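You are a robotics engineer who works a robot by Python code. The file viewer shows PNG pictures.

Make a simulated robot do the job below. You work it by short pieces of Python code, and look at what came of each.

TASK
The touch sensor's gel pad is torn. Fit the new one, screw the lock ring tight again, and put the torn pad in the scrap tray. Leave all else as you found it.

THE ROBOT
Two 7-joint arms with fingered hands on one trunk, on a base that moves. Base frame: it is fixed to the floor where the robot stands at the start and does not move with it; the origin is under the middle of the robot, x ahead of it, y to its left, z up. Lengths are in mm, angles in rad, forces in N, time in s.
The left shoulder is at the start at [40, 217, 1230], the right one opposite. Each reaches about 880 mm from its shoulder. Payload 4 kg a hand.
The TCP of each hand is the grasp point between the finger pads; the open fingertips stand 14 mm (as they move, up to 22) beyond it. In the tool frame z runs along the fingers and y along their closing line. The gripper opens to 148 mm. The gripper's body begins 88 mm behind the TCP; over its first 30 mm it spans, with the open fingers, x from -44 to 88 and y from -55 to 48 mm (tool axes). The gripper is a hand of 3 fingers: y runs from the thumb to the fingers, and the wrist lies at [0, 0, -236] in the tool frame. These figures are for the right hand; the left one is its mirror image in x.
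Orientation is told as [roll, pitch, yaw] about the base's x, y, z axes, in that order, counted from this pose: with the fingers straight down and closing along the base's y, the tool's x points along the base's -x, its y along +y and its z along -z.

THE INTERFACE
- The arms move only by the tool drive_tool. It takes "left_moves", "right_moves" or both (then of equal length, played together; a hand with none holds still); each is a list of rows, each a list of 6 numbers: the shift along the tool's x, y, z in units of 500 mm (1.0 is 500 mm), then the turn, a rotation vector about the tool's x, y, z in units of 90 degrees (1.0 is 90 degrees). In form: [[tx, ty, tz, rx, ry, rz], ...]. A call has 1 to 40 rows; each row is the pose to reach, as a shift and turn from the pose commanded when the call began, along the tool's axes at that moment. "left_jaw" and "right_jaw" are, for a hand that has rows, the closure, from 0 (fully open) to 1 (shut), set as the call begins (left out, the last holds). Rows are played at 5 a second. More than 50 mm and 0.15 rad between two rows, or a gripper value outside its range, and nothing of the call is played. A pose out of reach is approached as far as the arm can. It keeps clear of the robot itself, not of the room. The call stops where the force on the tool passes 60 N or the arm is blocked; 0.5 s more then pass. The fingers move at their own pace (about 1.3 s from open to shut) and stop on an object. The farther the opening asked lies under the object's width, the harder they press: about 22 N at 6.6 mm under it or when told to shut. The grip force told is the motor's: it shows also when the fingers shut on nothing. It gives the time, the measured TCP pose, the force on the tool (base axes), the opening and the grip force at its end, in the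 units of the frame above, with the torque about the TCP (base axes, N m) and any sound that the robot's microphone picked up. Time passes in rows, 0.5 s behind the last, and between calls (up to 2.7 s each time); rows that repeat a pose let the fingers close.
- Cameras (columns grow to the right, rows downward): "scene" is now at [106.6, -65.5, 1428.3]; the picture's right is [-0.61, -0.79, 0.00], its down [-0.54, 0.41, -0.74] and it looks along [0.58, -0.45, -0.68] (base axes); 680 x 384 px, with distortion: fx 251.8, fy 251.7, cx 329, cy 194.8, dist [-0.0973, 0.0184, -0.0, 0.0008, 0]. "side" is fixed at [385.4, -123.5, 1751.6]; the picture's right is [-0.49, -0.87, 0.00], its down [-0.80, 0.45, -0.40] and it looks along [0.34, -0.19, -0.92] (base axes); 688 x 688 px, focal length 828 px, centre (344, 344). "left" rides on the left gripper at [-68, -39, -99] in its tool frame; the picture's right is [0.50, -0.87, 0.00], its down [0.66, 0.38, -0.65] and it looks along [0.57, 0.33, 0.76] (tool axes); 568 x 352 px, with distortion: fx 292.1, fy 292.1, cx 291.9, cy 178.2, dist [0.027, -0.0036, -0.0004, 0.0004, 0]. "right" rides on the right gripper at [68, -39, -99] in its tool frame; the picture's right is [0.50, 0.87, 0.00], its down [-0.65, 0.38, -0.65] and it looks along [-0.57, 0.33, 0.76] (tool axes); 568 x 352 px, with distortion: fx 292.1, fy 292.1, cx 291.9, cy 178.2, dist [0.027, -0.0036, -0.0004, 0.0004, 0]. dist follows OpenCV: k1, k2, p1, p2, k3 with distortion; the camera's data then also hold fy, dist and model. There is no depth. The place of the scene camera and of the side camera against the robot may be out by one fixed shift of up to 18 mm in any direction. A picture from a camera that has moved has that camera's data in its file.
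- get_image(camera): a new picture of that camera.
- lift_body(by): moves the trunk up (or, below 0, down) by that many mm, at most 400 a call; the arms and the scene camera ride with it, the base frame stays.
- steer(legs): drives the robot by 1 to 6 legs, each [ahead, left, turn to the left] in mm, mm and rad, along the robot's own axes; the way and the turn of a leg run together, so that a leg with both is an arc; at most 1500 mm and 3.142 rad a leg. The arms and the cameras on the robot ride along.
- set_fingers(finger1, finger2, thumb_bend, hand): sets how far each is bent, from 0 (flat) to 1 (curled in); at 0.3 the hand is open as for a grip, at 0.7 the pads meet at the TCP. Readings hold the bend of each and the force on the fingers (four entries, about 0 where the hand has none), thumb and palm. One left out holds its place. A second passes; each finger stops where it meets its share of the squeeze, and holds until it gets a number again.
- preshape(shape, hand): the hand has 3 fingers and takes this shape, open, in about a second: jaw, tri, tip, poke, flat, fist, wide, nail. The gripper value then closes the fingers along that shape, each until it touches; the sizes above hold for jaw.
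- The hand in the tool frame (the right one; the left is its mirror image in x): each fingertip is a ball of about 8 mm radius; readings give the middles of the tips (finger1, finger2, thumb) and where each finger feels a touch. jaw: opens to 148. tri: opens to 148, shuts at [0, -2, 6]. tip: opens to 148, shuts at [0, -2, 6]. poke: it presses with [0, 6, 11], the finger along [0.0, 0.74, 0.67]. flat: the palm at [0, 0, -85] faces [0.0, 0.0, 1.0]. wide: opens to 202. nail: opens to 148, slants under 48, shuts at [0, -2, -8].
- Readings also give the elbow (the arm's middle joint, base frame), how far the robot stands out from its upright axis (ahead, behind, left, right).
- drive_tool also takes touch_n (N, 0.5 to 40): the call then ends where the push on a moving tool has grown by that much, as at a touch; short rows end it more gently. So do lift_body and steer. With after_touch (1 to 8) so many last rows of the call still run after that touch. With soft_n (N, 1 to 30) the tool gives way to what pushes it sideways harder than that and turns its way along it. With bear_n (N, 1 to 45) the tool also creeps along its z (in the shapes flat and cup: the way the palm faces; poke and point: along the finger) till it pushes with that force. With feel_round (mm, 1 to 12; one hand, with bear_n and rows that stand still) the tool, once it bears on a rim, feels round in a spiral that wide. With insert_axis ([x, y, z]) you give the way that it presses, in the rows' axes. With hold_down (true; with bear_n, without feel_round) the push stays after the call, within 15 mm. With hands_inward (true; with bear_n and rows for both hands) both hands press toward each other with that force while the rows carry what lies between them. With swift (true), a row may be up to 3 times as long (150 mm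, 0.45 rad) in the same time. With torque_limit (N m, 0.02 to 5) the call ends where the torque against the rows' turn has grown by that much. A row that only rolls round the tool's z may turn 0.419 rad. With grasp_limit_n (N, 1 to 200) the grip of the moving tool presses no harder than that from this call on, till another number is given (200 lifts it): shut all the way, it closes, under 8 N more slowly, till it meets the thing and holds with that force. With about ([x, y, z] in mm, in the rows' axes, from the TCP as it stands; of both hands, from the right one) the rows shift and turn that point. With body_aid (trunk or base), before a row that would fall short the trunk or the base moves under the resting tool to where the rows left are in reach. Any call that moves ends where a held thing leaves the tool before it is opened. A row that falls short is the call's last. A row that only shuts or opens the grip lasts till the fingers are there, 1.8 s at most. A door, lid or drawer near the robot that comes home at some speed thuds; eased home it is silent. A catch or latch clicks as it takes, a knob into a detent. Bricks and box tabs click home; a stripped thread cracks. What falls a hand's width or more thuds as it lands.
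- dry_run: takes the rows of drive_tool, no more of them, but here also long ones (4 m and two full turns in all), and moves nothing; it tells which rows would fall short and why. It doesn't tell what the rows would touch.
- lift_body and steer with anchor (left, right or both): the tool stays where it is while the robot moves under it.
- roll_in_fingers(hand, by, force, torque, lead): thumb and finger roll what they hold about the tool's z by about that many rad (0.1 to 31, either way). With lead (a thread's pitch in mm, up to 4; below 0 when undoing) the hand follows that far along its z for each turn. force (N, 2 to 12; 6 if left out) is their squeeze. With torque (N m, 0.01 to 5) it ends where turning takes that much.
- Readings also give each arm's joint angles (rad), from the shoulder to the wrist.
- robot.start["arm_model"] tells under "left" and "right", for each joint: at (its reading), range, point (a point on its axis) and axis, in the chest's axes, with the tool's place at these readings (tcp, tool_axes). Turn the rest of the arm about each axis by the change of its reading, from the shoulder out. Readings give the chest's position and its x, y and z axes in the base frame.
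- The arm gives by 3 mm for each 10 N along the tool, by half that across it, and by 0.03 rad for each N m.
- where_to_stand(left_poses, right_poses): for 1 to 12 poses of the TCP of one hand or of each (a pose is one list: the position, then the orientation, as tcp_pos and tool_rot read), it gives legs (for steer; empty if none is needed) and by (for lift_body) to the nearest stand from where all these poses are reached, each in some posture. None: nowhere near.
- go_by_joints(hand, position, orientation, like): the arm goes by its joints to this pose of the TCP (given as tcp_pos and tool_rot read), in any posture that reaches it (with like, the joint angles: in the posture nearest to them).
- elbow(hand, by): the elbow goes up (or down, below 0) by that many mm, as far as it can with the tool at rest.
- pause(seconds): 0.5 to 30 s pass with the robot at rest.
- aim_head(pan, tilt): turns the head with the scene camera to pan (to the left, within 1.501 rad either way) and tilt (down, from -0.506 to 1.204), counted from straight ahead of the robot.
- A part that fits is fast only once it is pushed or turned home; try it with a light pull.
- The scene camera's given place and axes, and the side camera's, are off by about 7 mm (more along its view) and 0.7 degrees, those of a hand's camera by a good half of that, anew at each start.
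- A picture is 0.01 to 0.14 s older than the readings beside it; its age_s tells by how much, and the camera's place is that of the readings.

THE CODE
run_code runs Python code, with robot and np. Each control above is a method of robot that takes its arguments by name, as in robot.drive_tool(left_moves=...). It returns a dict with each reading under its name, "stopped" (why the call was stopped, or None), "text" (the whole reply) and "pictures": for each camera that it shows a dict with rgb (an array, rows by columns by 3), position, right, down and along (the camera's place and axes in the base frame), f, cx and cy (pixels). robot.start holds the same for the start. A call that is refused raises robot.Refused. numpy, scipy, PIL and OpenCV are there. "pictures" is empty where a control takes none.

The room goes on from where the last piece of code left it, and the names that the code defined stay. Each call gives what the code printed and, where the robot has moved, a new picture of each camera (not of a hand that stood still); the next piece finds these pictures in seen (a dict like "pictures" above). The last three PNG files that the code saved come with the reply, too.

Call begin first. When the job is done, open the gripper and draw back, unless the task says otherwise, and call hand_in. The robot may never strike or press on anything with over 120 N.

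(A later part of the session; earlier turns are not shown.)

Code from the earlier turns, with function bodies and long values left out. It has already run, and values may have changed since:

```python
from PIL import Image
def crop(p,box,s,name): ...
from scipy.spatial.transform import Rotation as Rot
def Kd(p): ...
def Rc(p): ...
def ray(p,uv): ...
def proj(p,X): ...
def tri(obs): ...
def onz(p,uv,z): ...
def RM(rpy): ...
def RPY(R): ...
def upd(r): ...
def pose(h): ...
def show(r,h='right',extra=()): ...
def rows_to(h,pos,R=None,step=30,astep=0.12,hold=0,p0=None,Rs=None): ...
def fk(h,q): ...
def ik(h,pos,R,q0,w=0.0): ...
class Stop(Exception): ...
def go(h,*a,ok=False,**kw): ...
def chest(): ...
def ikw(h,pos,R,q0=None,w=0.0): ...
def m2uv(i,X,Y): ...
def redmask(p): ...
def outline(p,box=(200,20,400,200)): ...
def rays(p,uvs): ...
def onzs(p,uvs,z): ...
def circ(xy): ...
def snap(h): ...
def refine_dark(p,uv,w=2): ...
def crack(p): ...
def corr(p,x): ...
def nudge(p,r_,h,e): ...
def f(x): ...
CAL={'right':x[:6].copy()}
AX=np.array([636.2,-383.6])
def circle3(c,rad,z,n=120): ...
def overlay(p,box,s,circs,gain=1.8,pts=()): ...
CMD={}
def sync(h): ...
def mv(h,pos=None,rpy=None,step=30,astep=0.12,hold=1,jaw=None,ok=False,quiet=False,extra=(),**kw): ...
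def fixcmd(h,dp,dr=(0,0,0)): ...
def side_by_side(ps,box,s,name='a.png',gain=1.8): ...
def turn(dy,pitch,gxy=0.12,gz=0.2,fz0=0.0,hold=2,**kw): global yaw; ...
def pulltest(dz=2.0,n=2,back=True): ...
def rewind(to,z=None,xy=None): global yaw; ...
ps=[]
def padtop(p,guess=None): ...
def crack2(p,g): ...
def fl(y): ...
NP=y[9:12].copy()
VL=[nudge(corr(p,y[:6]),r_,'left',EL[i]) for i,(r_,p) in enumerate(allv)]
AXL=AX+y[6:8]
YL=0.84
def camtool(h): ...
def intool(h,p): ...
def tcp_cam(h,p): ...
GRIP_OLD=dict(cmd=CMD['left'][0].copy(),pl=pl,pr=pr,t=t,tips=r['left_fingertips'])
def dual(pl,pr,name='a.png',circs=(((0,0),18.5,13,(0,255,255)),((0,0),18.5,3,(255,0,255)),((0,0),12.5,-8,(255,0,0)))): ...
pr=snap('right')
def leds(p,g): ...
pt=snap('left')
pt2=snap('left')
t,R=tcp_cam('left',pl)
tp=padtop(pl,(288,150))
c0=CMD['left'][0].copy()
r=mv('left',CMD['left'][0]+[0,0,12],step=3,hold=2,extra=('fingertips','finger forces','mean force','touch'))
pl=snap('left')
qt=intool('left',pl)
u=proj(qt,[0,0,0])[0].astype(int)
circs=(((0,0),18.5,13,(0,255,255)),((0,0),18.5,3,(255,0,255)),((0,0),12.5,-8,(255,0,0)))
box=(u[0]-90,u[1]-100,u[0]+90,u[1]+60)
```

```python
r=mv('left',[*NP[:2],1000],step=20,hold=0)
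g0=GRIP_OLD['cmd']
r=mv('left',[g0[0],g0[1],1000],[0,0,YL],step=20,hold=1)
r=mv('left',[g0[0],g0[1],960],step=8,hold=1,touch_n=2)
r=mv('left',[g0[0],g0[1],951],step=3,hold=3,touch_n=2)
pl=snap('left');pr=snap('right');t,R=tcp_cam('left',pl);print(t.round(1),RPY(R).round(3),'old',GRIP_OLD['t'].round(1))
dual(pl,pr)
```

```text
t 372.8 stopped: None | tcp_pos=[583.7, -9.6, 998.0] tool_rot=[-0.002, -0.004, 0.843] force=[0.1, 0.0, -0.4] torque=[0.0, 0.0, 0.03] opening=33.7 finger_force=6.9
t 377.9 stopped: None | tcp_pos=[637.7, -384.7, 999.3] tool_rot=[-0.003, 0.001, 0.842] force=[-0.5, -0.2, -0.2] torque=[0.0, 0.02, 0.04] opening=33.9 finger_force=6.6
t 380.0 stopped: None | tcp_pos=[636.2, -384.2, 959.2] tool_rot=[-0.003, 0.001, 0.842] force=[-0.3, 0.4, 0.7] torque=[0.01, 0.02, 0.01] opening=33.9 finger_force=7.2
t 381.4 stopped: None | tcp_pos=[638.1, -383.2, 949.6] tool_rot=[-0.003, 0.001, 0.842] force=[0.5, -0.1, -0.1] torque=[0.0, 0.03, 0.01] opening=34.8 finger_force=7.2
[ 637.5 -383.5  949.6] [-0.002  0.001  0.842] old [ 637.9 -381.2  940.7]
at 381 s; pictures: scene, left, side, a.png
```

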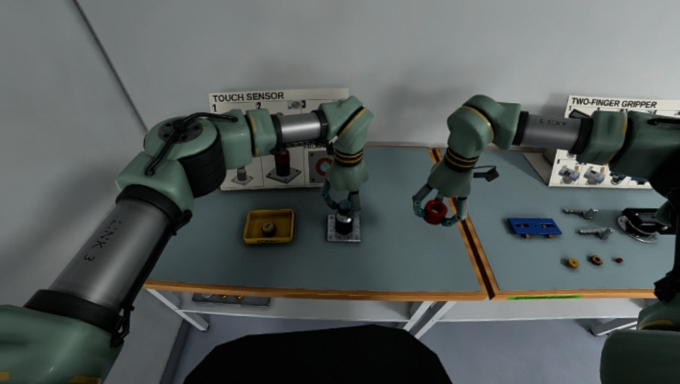

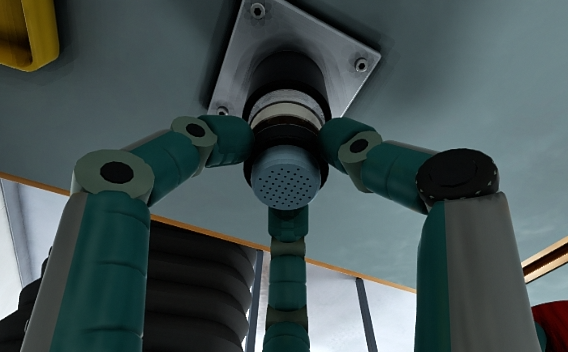

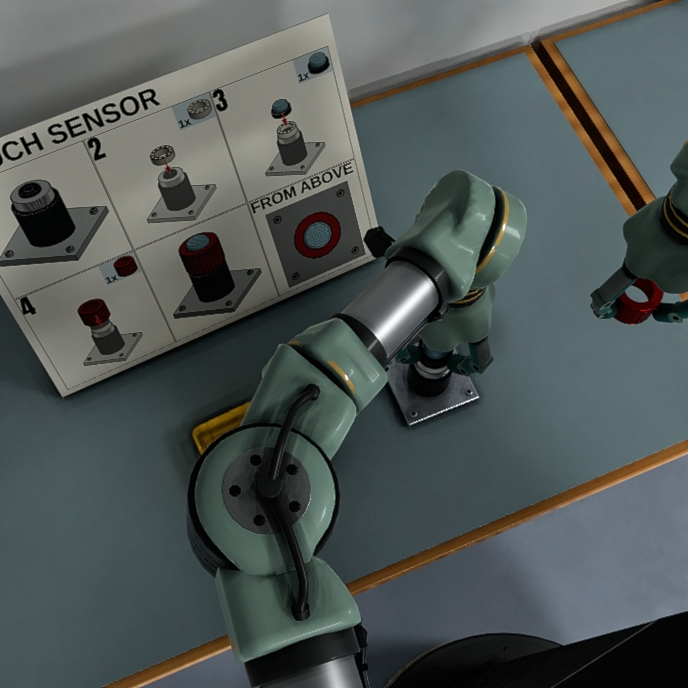

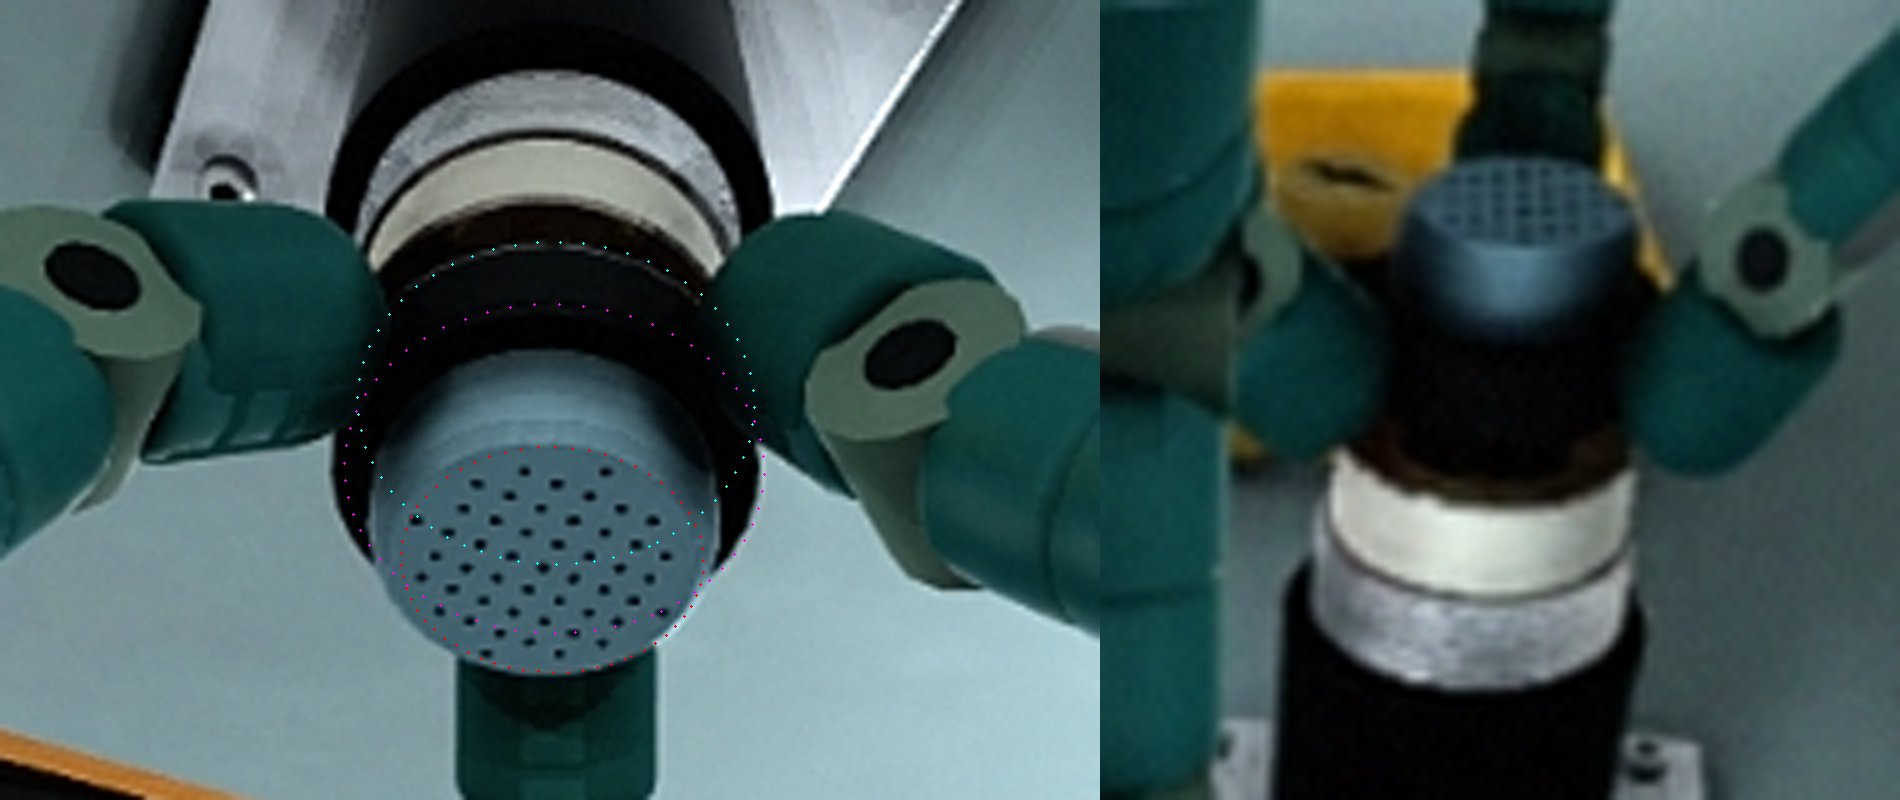

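```python
c0=CMD['left'][0].copy()+[-0.4,0,0]
for k in range(14):
    c0[2]-=1
    r=mv('left',c0,hold=3,quiet=True);F=np.array(r['left_mean force']);print(c0.round(1),r['left_tcp_pos'],F,r['left_torque'])
    c0[:2]+=np.where(np.abs(F[:2])>0.8,0.15*F[:2],0)
    if F[2]>2.5: break
pl=snap('left');pr=snap('right');t,R=tcp_cam('left',pl);print(t.round(1),RPY(R).round(3),'old',GRIP_OLD['t'].round(1))
dual(GRIP_OLD['pl'],GRIP_OLD['pr'],'b.png');dual(pl,pr)
```

```text
[ 636.8 -383.4  950. ] [636.4, -383.3, 949.8] [ 0.19  0.05 -0.28] [-0.01, 0.02, 0.01]
[ 636.8 -383.4  949. ] [636.5, -384.3, 947.4] [ 0.15 -0.28 -0.31] [0.02, 0.01, 0.0]
[ 636.8 -383.4  948. ] [636.4, -383.3, 947.6] [-0.19 -0.07 -0.2 ] [0.01, -0.02, -0.01]
[ 636.8 -383.4  947. ] [636.1, -383.3, 947.1] [-0.11 -0.09 -0.39] [-0.02, -0.02, 0.03]
[ 636.8 -383.4  946. ] [636.2, -384.7, 944.8] [ 0.12 -0.08 -0.21] [-0.02, 0.0, 0.02]
[ 636.8 -383.4  945. ] [637.3, -382.8, 944.1] [ 0.33  0.12 -0.16] [0.0, -0.01, -0.03]
[ 636.8 -383.4  944. ] [637.4, -382.8, 944.1] [ 0.26 -0.04 -0.26] [-0.03, -0.01, 0.03]
[ 636.8 -383.4  943. ] [636.4, -383.2, 942.0] [-0.01  0.19 -0.1 ] [-0.06, -0.01, 0.03]
[ 636.8 -383.4  942. ] [637.1, -382.7, 941.2] [ 0.16 -0.24  0.3 ] [0.01, 0.01, 0.0]
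[ 636.8 -383.4  941. ] [637.6, -382.7, 941.1] [-0.32 -0.15  1.11] [-0.02, -0.01, 0.04]
[ 636.8 -383.4  940. ] [637.5, -382.8, 940.9] [0.61 0.1  2.71] [0.03, -0.01, -0.01]
[ 636.1 -382.6  940.1] [-0.004 -0.     0.844] old [ 637.9 -381.2  940.7]
at 397 s; pictures: scene, left, side, b.png, a.png
```

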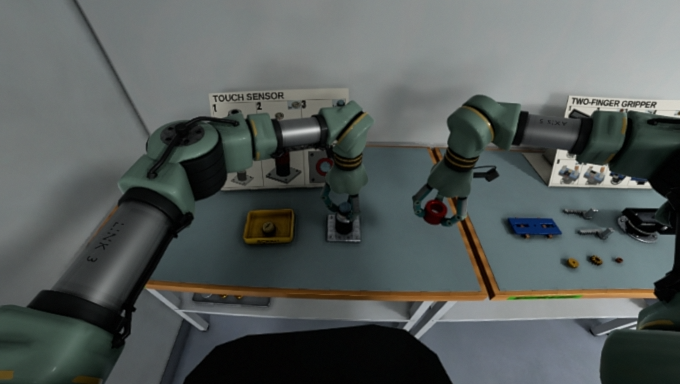

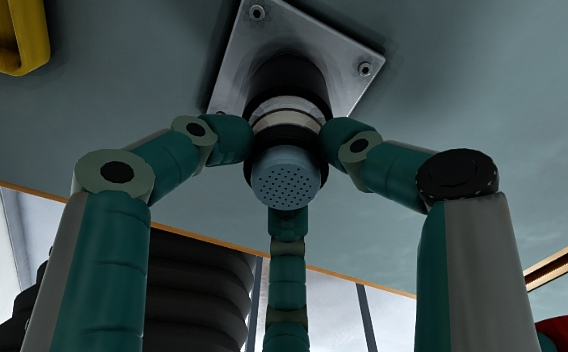

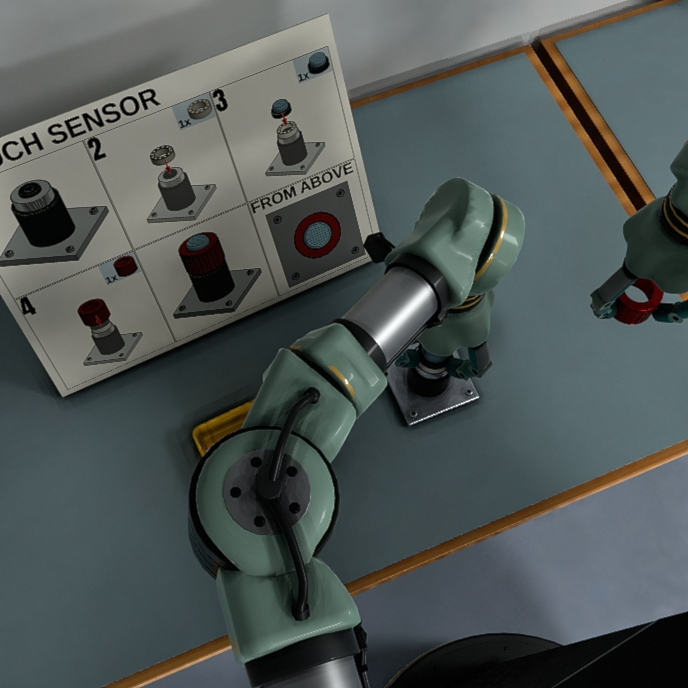

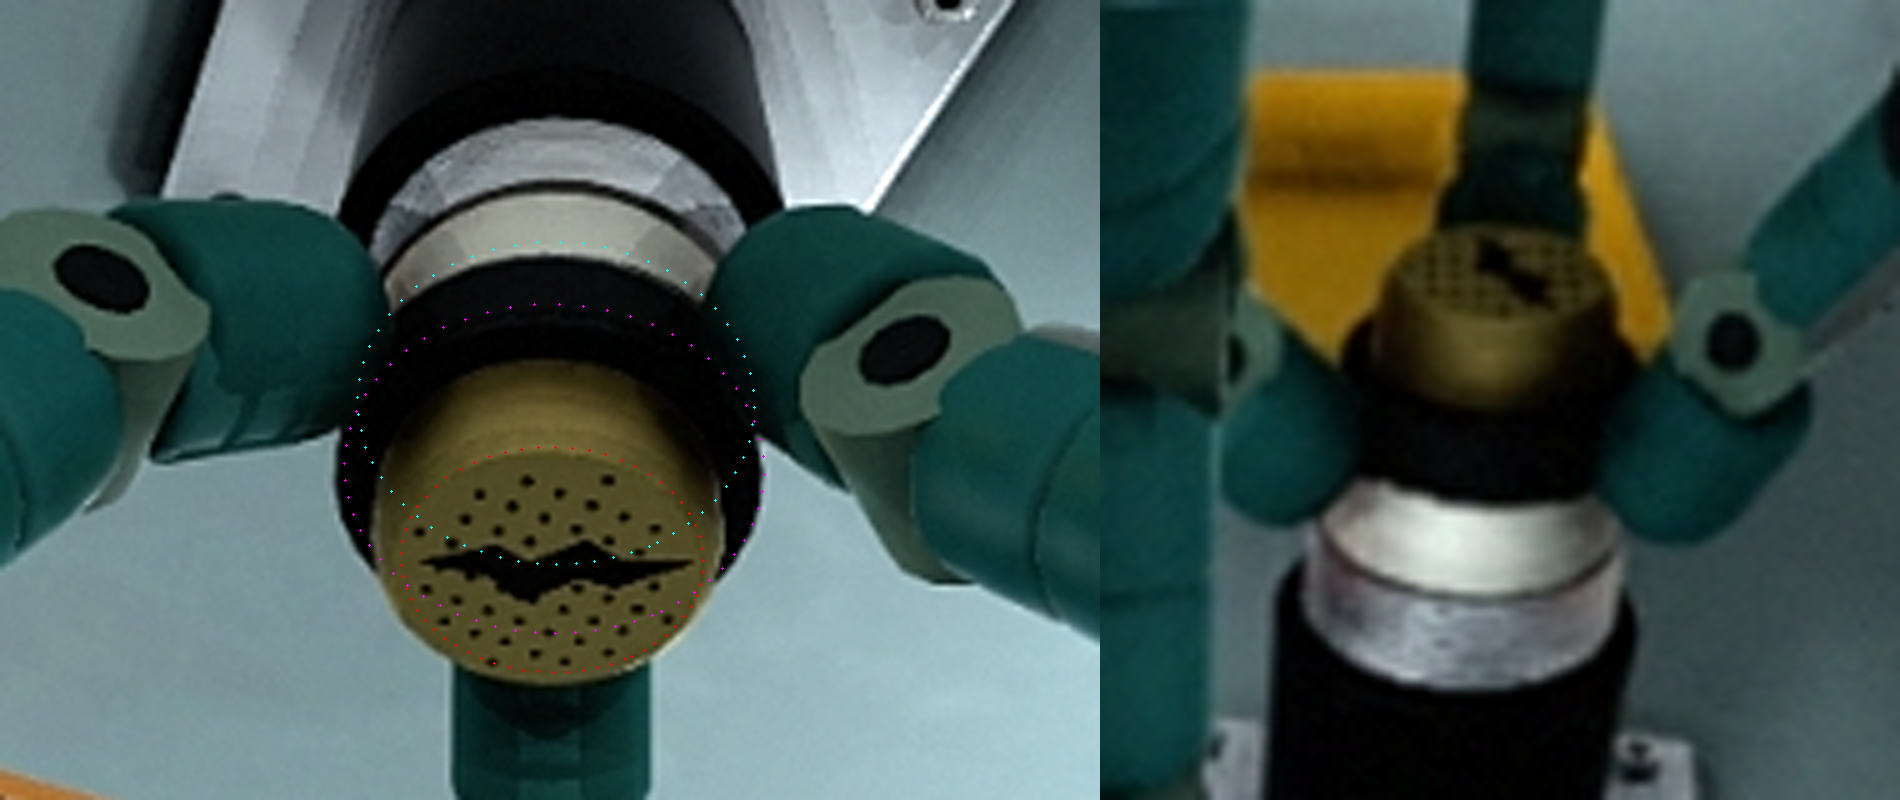

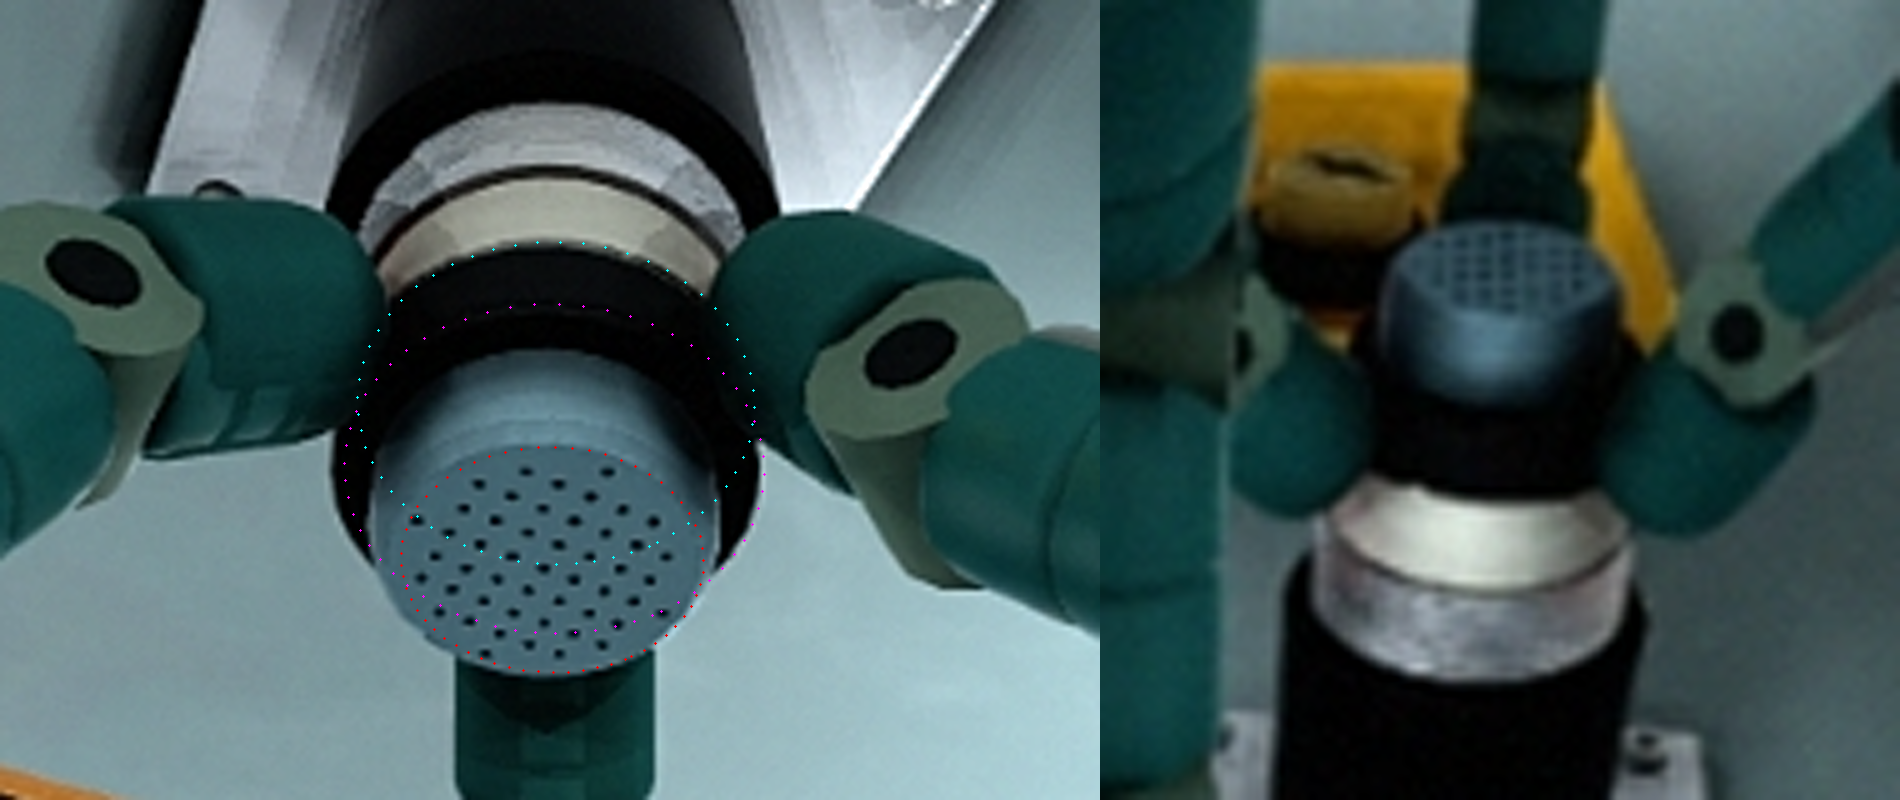

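```python
c0=CMD['left'][0].copy()
r=mv('left',c0-[0,0,1.2],hold=3,extra=('mean force',))
r=mv('left',c0+[0,0,0.6],hold=3,extra=('mean force',))
r=mv('left',hold=5,jaw=0.62,extra=('mean force','finger forces'))
assert r['left_opening']>50
r=mv('left',c0+[0,0,28],step=6,hold=2)
pl=snap('left')
r=mv('left',c0+[0,0,60],step=15,hold=0)
r=mv('left',[590,-350,985],[0,0,2.4],step=15,hold=2)
pl2=snap('left')
q=corr(pl2,CAL['left']);u=proj(q,[*AXL,925])[0].astype(int)
a1=overlay(q,(u[0]-50,u[1]-55,u[0]+50,u[1]+55),8,[],gain=1.5)[::-1,::-1]
p=VL[5];u=proj(p,[*AXL,925])[0].astype(int)
a2=overlay(p,(u[0]-50,u[1]-55,u[0]+50,u[1]+55),8,[],gain=1.5)[::-1,::-1]
Image.fromarray(np.hstack([a1,a2])).save('a.png')
tp=padtop(pl,(288,150));print(tp[:2],onz(corr(pl,CAL['left']),tp[0],948.9))
```

```text
t 398.2 stopped: None | tcp_pos=[635.9, -384.9, 940.9] tool_rot=[-0.005, -0.001, 0.842] force=[0.4, -0.1, 4.7] torque=[0.05, 0.01, 0.03] opening=34.3 finger_force=7.5 mean force=[0.21, 1.11, 5.08]
t 399.6 stopped: None | tcp_pos=[635.8, -384.9, 941.0] tool_rot=[-0.005, -0.001, 0.842] force=[0.4, 1.1, 3.9] torque=[0.04, 0.0, 0.01] opening=34.3 finger_force=6.9 mean force=[0.23, 0.47, 3.67]
t 402.2 stopped: None | tcp_pos=[636.2, -384.5, 940.9] tool_rot=[-0.003, 0.001, 0.842] force=[0.0, 0.4, -1.3] torque=[-0.02, 0.02, 0.0] opening=57.1 finger_force=0.1 mean force=[0.15, 0.14, 0.73] finger forces=[0.0, 0.0, 0.0, 0.0, 0.0, 0.0]
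t 404.2 stopped: None | tcp_pos=[635.5, -383.5, 966.5] tool_rot=[-0.003, 0.001, 0.842] force=[-0.1, -0.3, -1.0] torque=[0.01, -0.01, 0.0] opening=57.1 finger_force=0.0
t 405.4 stopped: None | tcp_pos=[634.8, -384.3, 999.0] tool_rot=[-0.003, 0.001, 0.842] force=[0.2, -0.7, 0.7] torque=[-0.01, -0.01, 0.02] opening=57.1 finger_force=0.2
t 409.0 stopped: None | tcp_pos=[589.4, -349.6, 984.6] tool_rot=[-0.004, -0.003, 2.398] force=[0.2, 0.0, 0.4] torque=[-0.01, -0.01, -0.01] opening=57.1 finger_force=0.0
code28:13: RuntimeWarning: Mean of empty slice.
  return c2[1:].mean(0),n2-1,ce[k],c2[1:]
numpy/_core/_methods.py:136: RuntimeWarning: invalid value encountered in divide
  ret = um.true_divide(
(array([nan, nan]), 0) [nan nan nan]
at 409 s; pictures: scene, left, side, a.png
```

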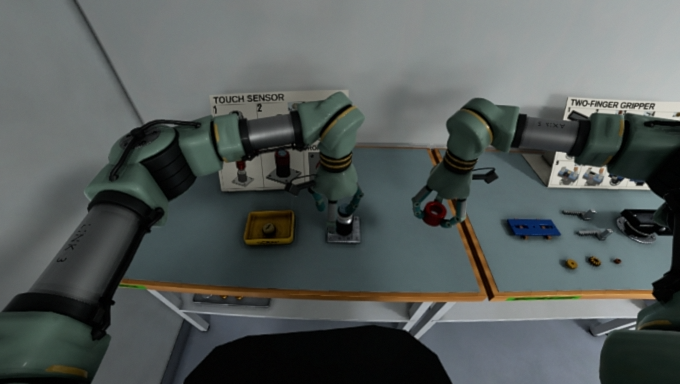

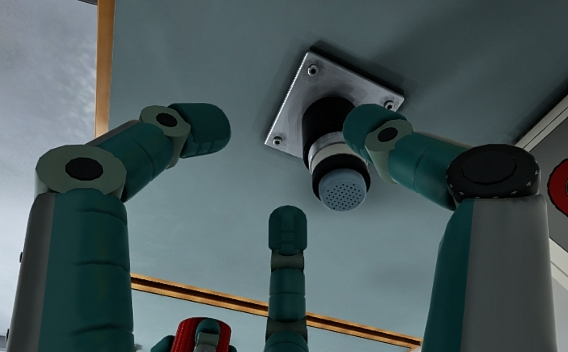

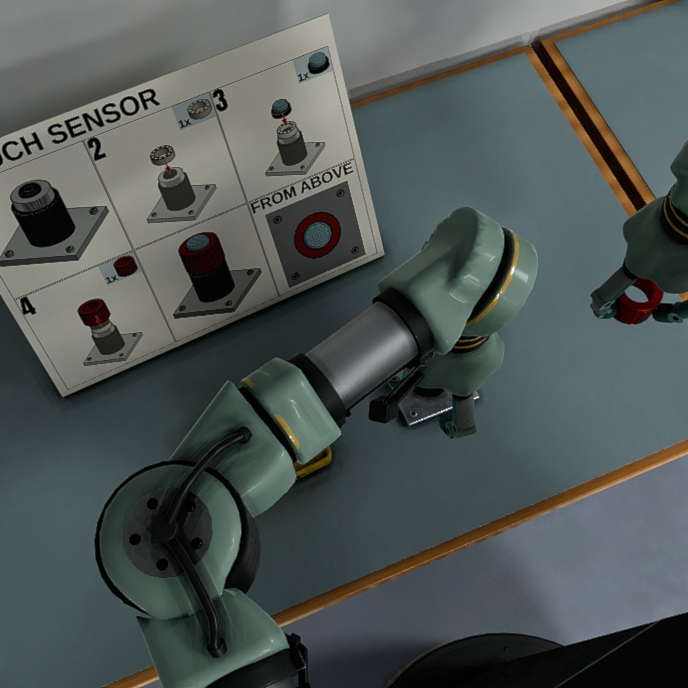

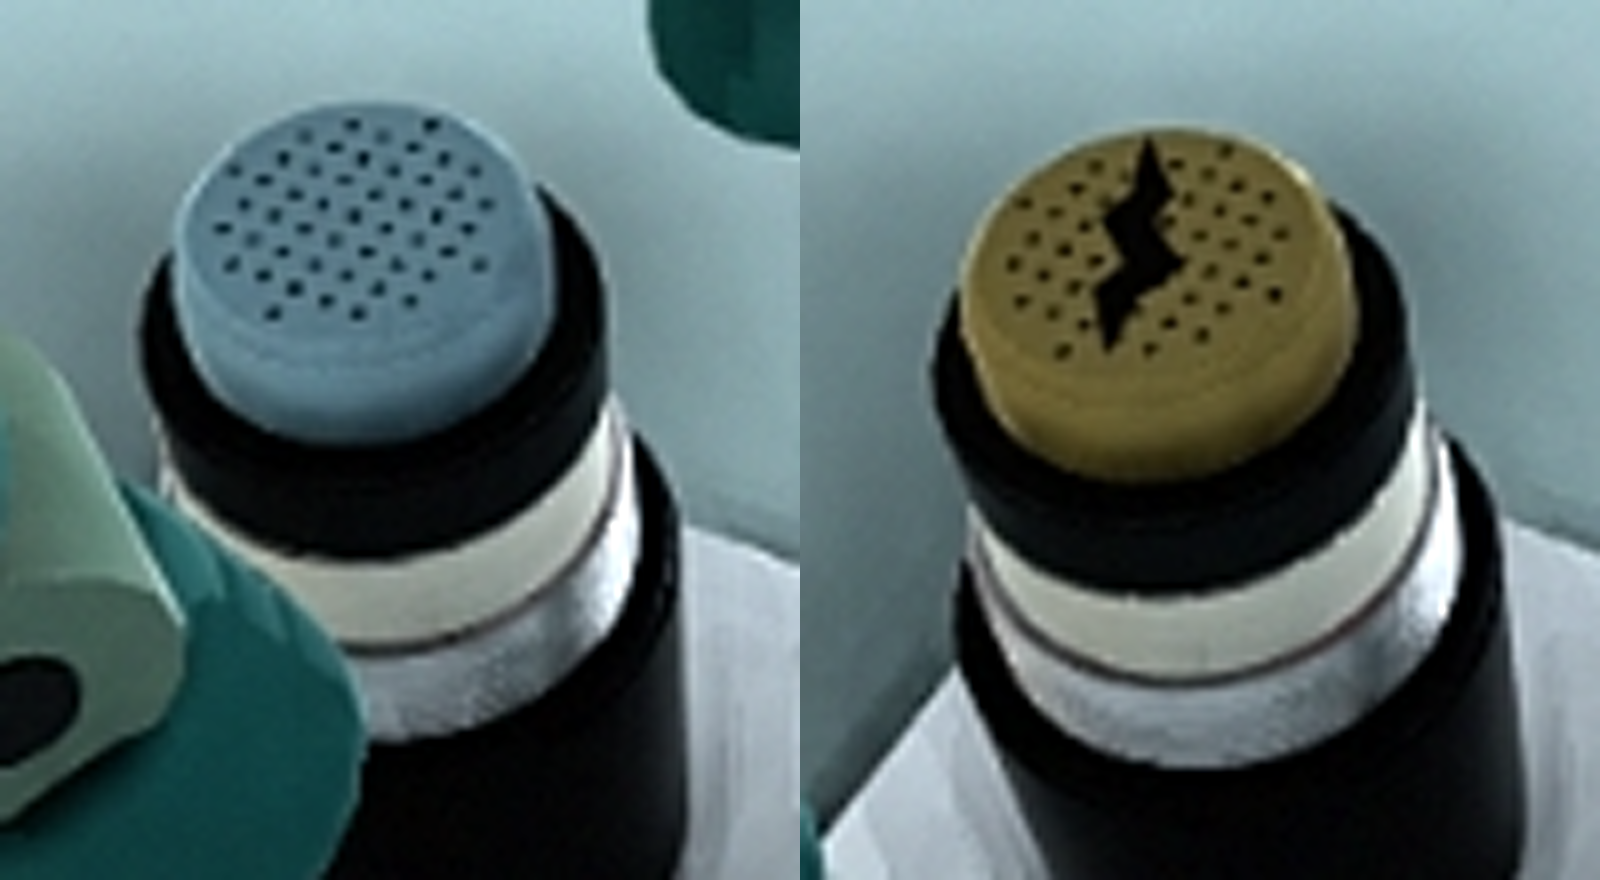

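```python
r=mv('left',[585,-185,985],[0,0,2.09],step=20,hold=0,jaw=0.45)
Rv=Rot.from_rotvec([-0.35,0,0]).as_matrix()@RM([0,0,2.09])
r=mv('left',[585,-185,930],Rv,step=15,hold=1,touch_n=3,extra=('elbow',))
r=mv('right',[600,-500,1020],[0,0,2.9],step=20,astep=0.12)
r=mv('right',[637.0,-383.4,1020],[0,0,4.85],step=15,astep=0.12,extra=('joint angles',));yaw=4.85
r=mv('right',[637.0,-383.4,979.7],step=8,hold=3,touch_n=2,extra=('fingertips','mean force'))
pr=snap('right');pl=snap('left')
def dual2(pr,pl,name='a.png',ref=None):
    a1=overlay(pr,(215,0,375,230),4,[],gain=1.8)
    u=proj(corr(pl,CAL['left']),[*AX,935])[0].astype(int);v1=min(352,u[1]+55)
    a2=overlay(pl,(u[0]-40,v1-115,u[0]+40,v1),8,[],gain=1.6)[::-1,::-1]
    L=[a1,a2]
    if ref is not None: L=[overlay(ref,(215,0,375,230),4,[],gain=1.8)]+L
    Image.fromarray(np.hstack(L)).save(name)
dual2(pr,pl,ref=ps[2])
```

```text
t 411.4 stopped: None | tcp_pos=[585.1, -185.0, 985.1] tool_rot=[-0.001, 0.004, 2.096] force=[0.0, -0.1, -0.4] torque=[-0.01, 0.01, -0.07] opening=80.5 finger_force=0.1
t 415.2 stopped: None | tcp_pos=[584.7, -187.4, 929.0] tool_rot=[0.178, 0.299, 2.117] force=[1.4, -0.4, -0.1] torque=[-0.01, -0.01, 0.0] opening=80.5 finger_force=0.1 elbow=[441.5, 134.5, 1149.0]
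t 419.2 stopped: None | tcp_pos=[599.9, -499.4, 1021.5] tool_rot=[-0.01, -0.002, 2.899] force=[-0.5, 0.1, -1.0] torque=[-0.01, 0.0, 0.0] opening=46.1 finger_force=22.4
t 424.3 stopped: None | tcp_pos=[637.7, -381.7, 1022.3] tool_rot=[0.007, 0.003, -1.435] force=[0.9, -0.6, -0.5] torque=[0.03, -0.01, 0.01] opening=46.1 finger_force=22.0 joint angles=[1.93, 0.358, -2.014, 1.559, -1.663, 1.508, -2.644]
t 427.1 stopped: None | tcp_pos=[636.5, -383.2, 980.7] tool_rot=[0.007, 0.003, -1.435] force=[0.3, 0.1, -0.5] torque=[-0.01, 0.03, 0.01] opening=46.0 finger_force=21.7 fingertips=[[26.2, 15.6, 5.3], [-27.8, 15.0, 5.6], [-0.2, -30.3, 6.5]] mean force=[-0.18, 0.05, -0.64]
at 427 s; pictures: scene, right, left, side, a.png
```

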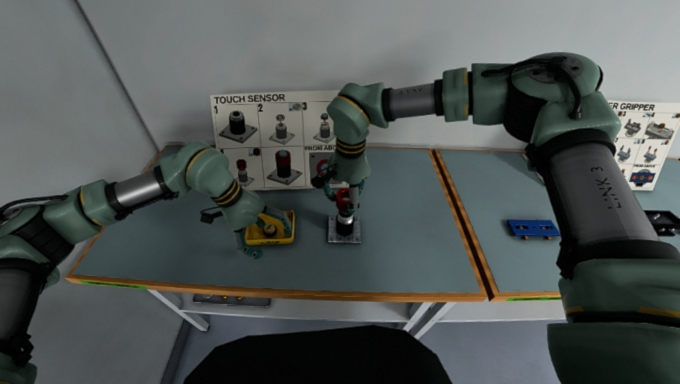

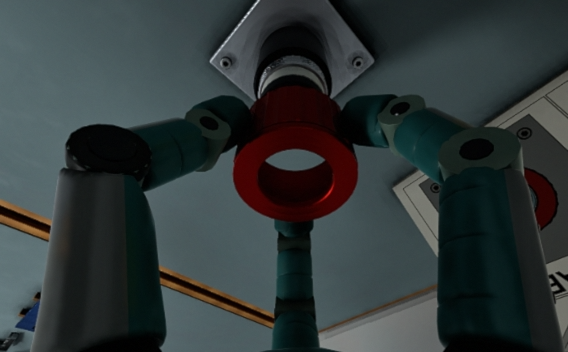

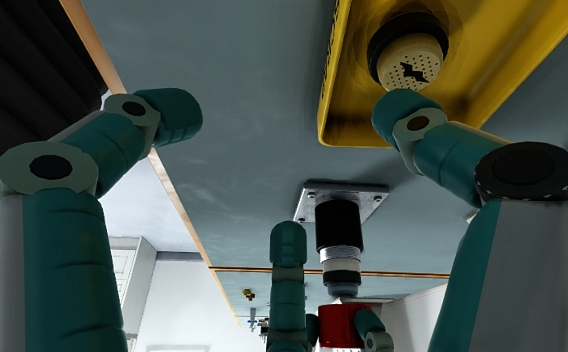

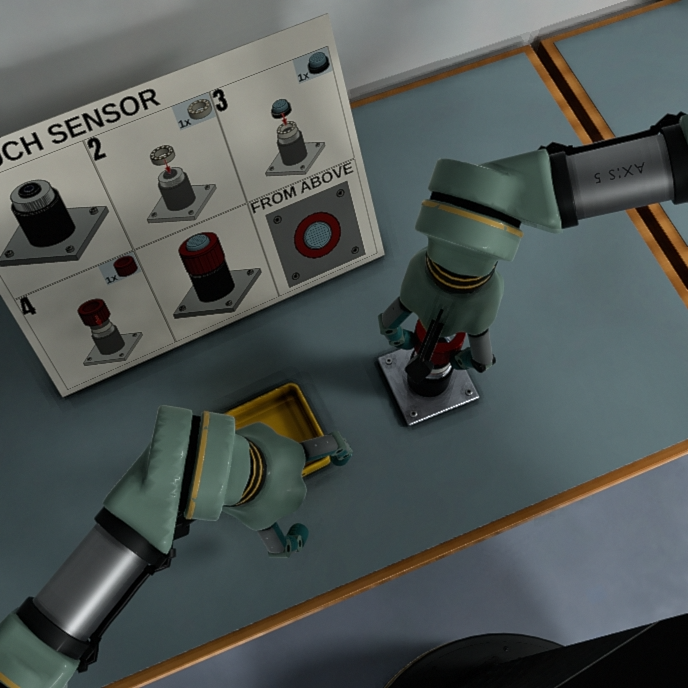

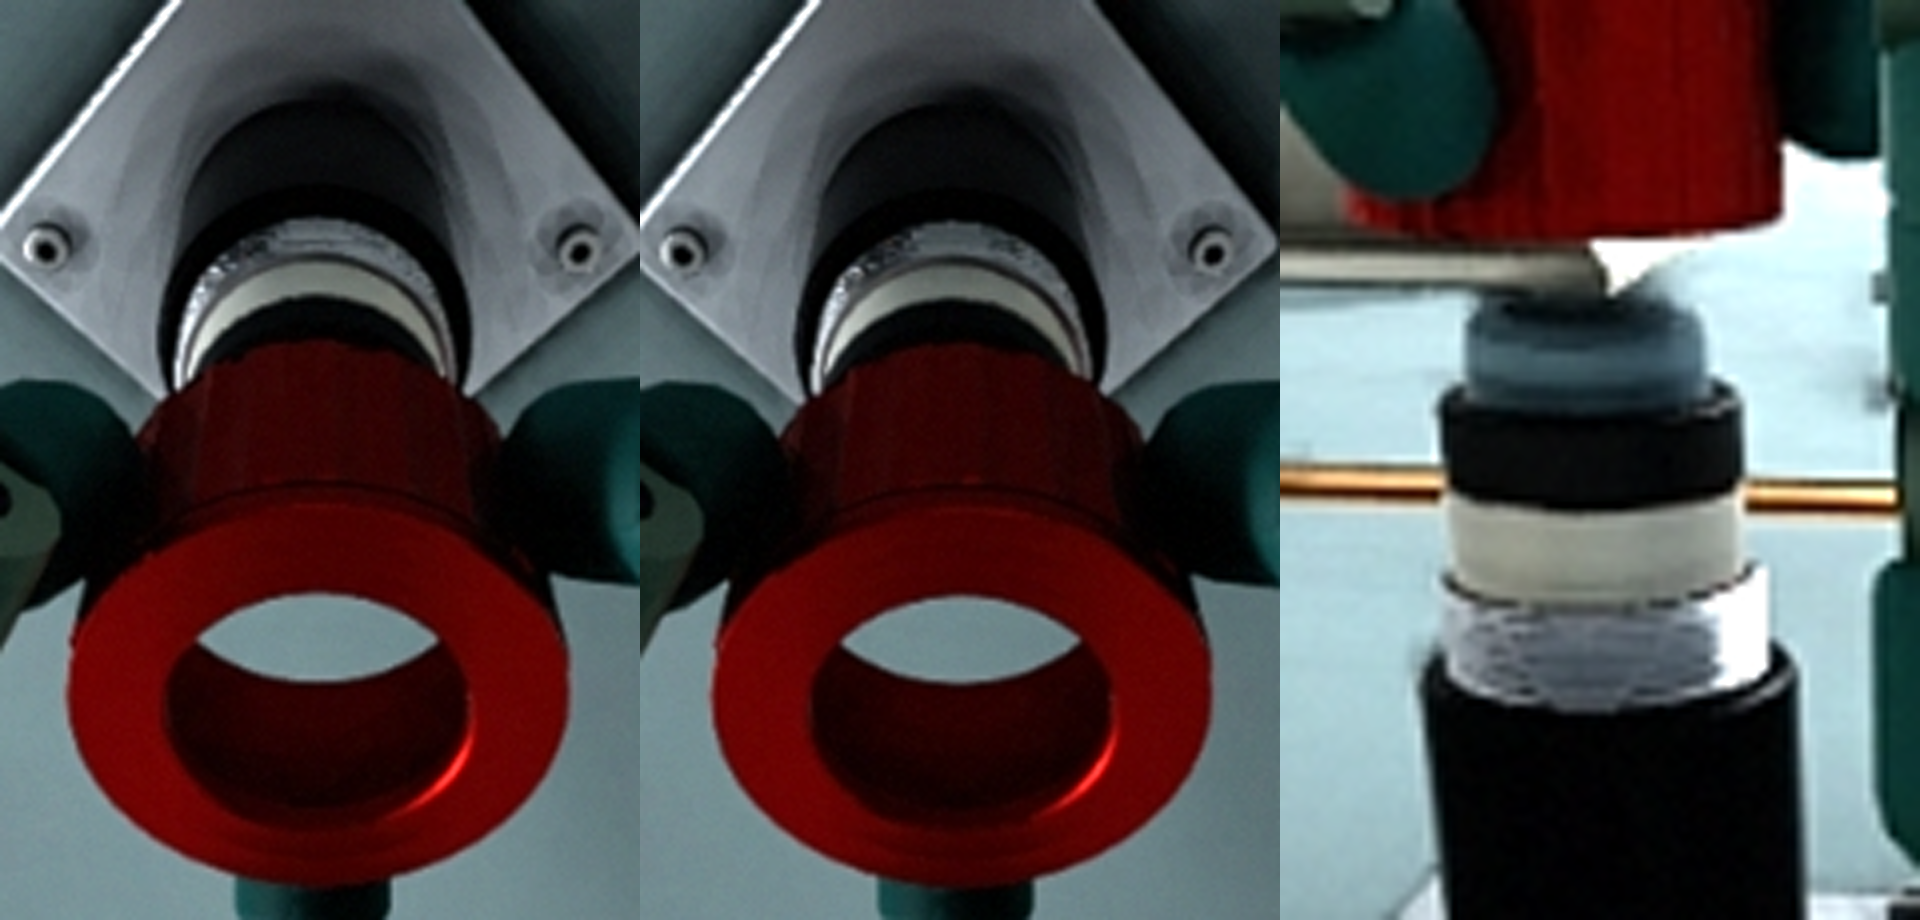

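```python
c0=CMD['right'][0].copy()+[-1.1,-0.3,0]
c0[2]=968
r=mv('right',c0,step=3,hold=3,touch_n=2,extra=('mean force',))
pr=snap('right');pl=snap('left');dual2(pr,pl,'b.png',ref=ps[1])
for k in range(6):
    c0[2]-=2
    r=mv('right',c0,hold=3,quiet=True);F=np.array(r['right_mean force'])+[0,0,0.55];print(c0.round(1),r['right_tcp_pos'],F.round(1),r['right_torque'])
    c0[:2]+=np.where(np.abs(F[:2])>0.7,0.15*F[:2],0)
    if F[2]>1.5: break
pr=snap('right');pl=snap('left');dual2(pr,pl,ref=ps[0])
```

```text
t 429.1 stopped: None | tcp_pos=[636.9, -383.6, 969.8] tool_rot=[0.007, 0.003, -1.435] force=[-0.5, -0.2, 0.1] torque=[-0.02, 0.03, -0.01] opening=46.2 finger_force=21.6 mean force=[0.28, 0.18, -0.65]
[ 635.9 -383.7  966. ] [636.8, -381.7, 968.9] [-0.1 -0.2 -0.1] [0.01, -0.03, 0.02]
[ 635.9 -383.7  964. ] [635.5, -382.2, 966.1] [-0.1  0.1 -0.2] [0.0, -0.02, -0.02]
[ 635.9 -383.7  962. ] [636.4, -381.5, 965.1] [ 0.1 -0.4 -0.2] [-0.01, -0.03, 0.0]
[ 635.9 -383.7  960. ] [635.1, -382.1, 962.9] [-0.   0.2 -0.1] [-0.01, 0.0, -0.01]
[ 635.9 -383.7  958. ] [636.3, -381.9, 961.0] [-0.  -0.2 -0. ] [0.03, -0.01, 0.01]
[ 635.9 -383.7  956. ] [635.4, -381.2, 957.5] [ 0.   0.1 -0.4] [-0.02, -0.02, -0.03]
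at 437 s; pictures: scene, right, side, b.png, a.png
```

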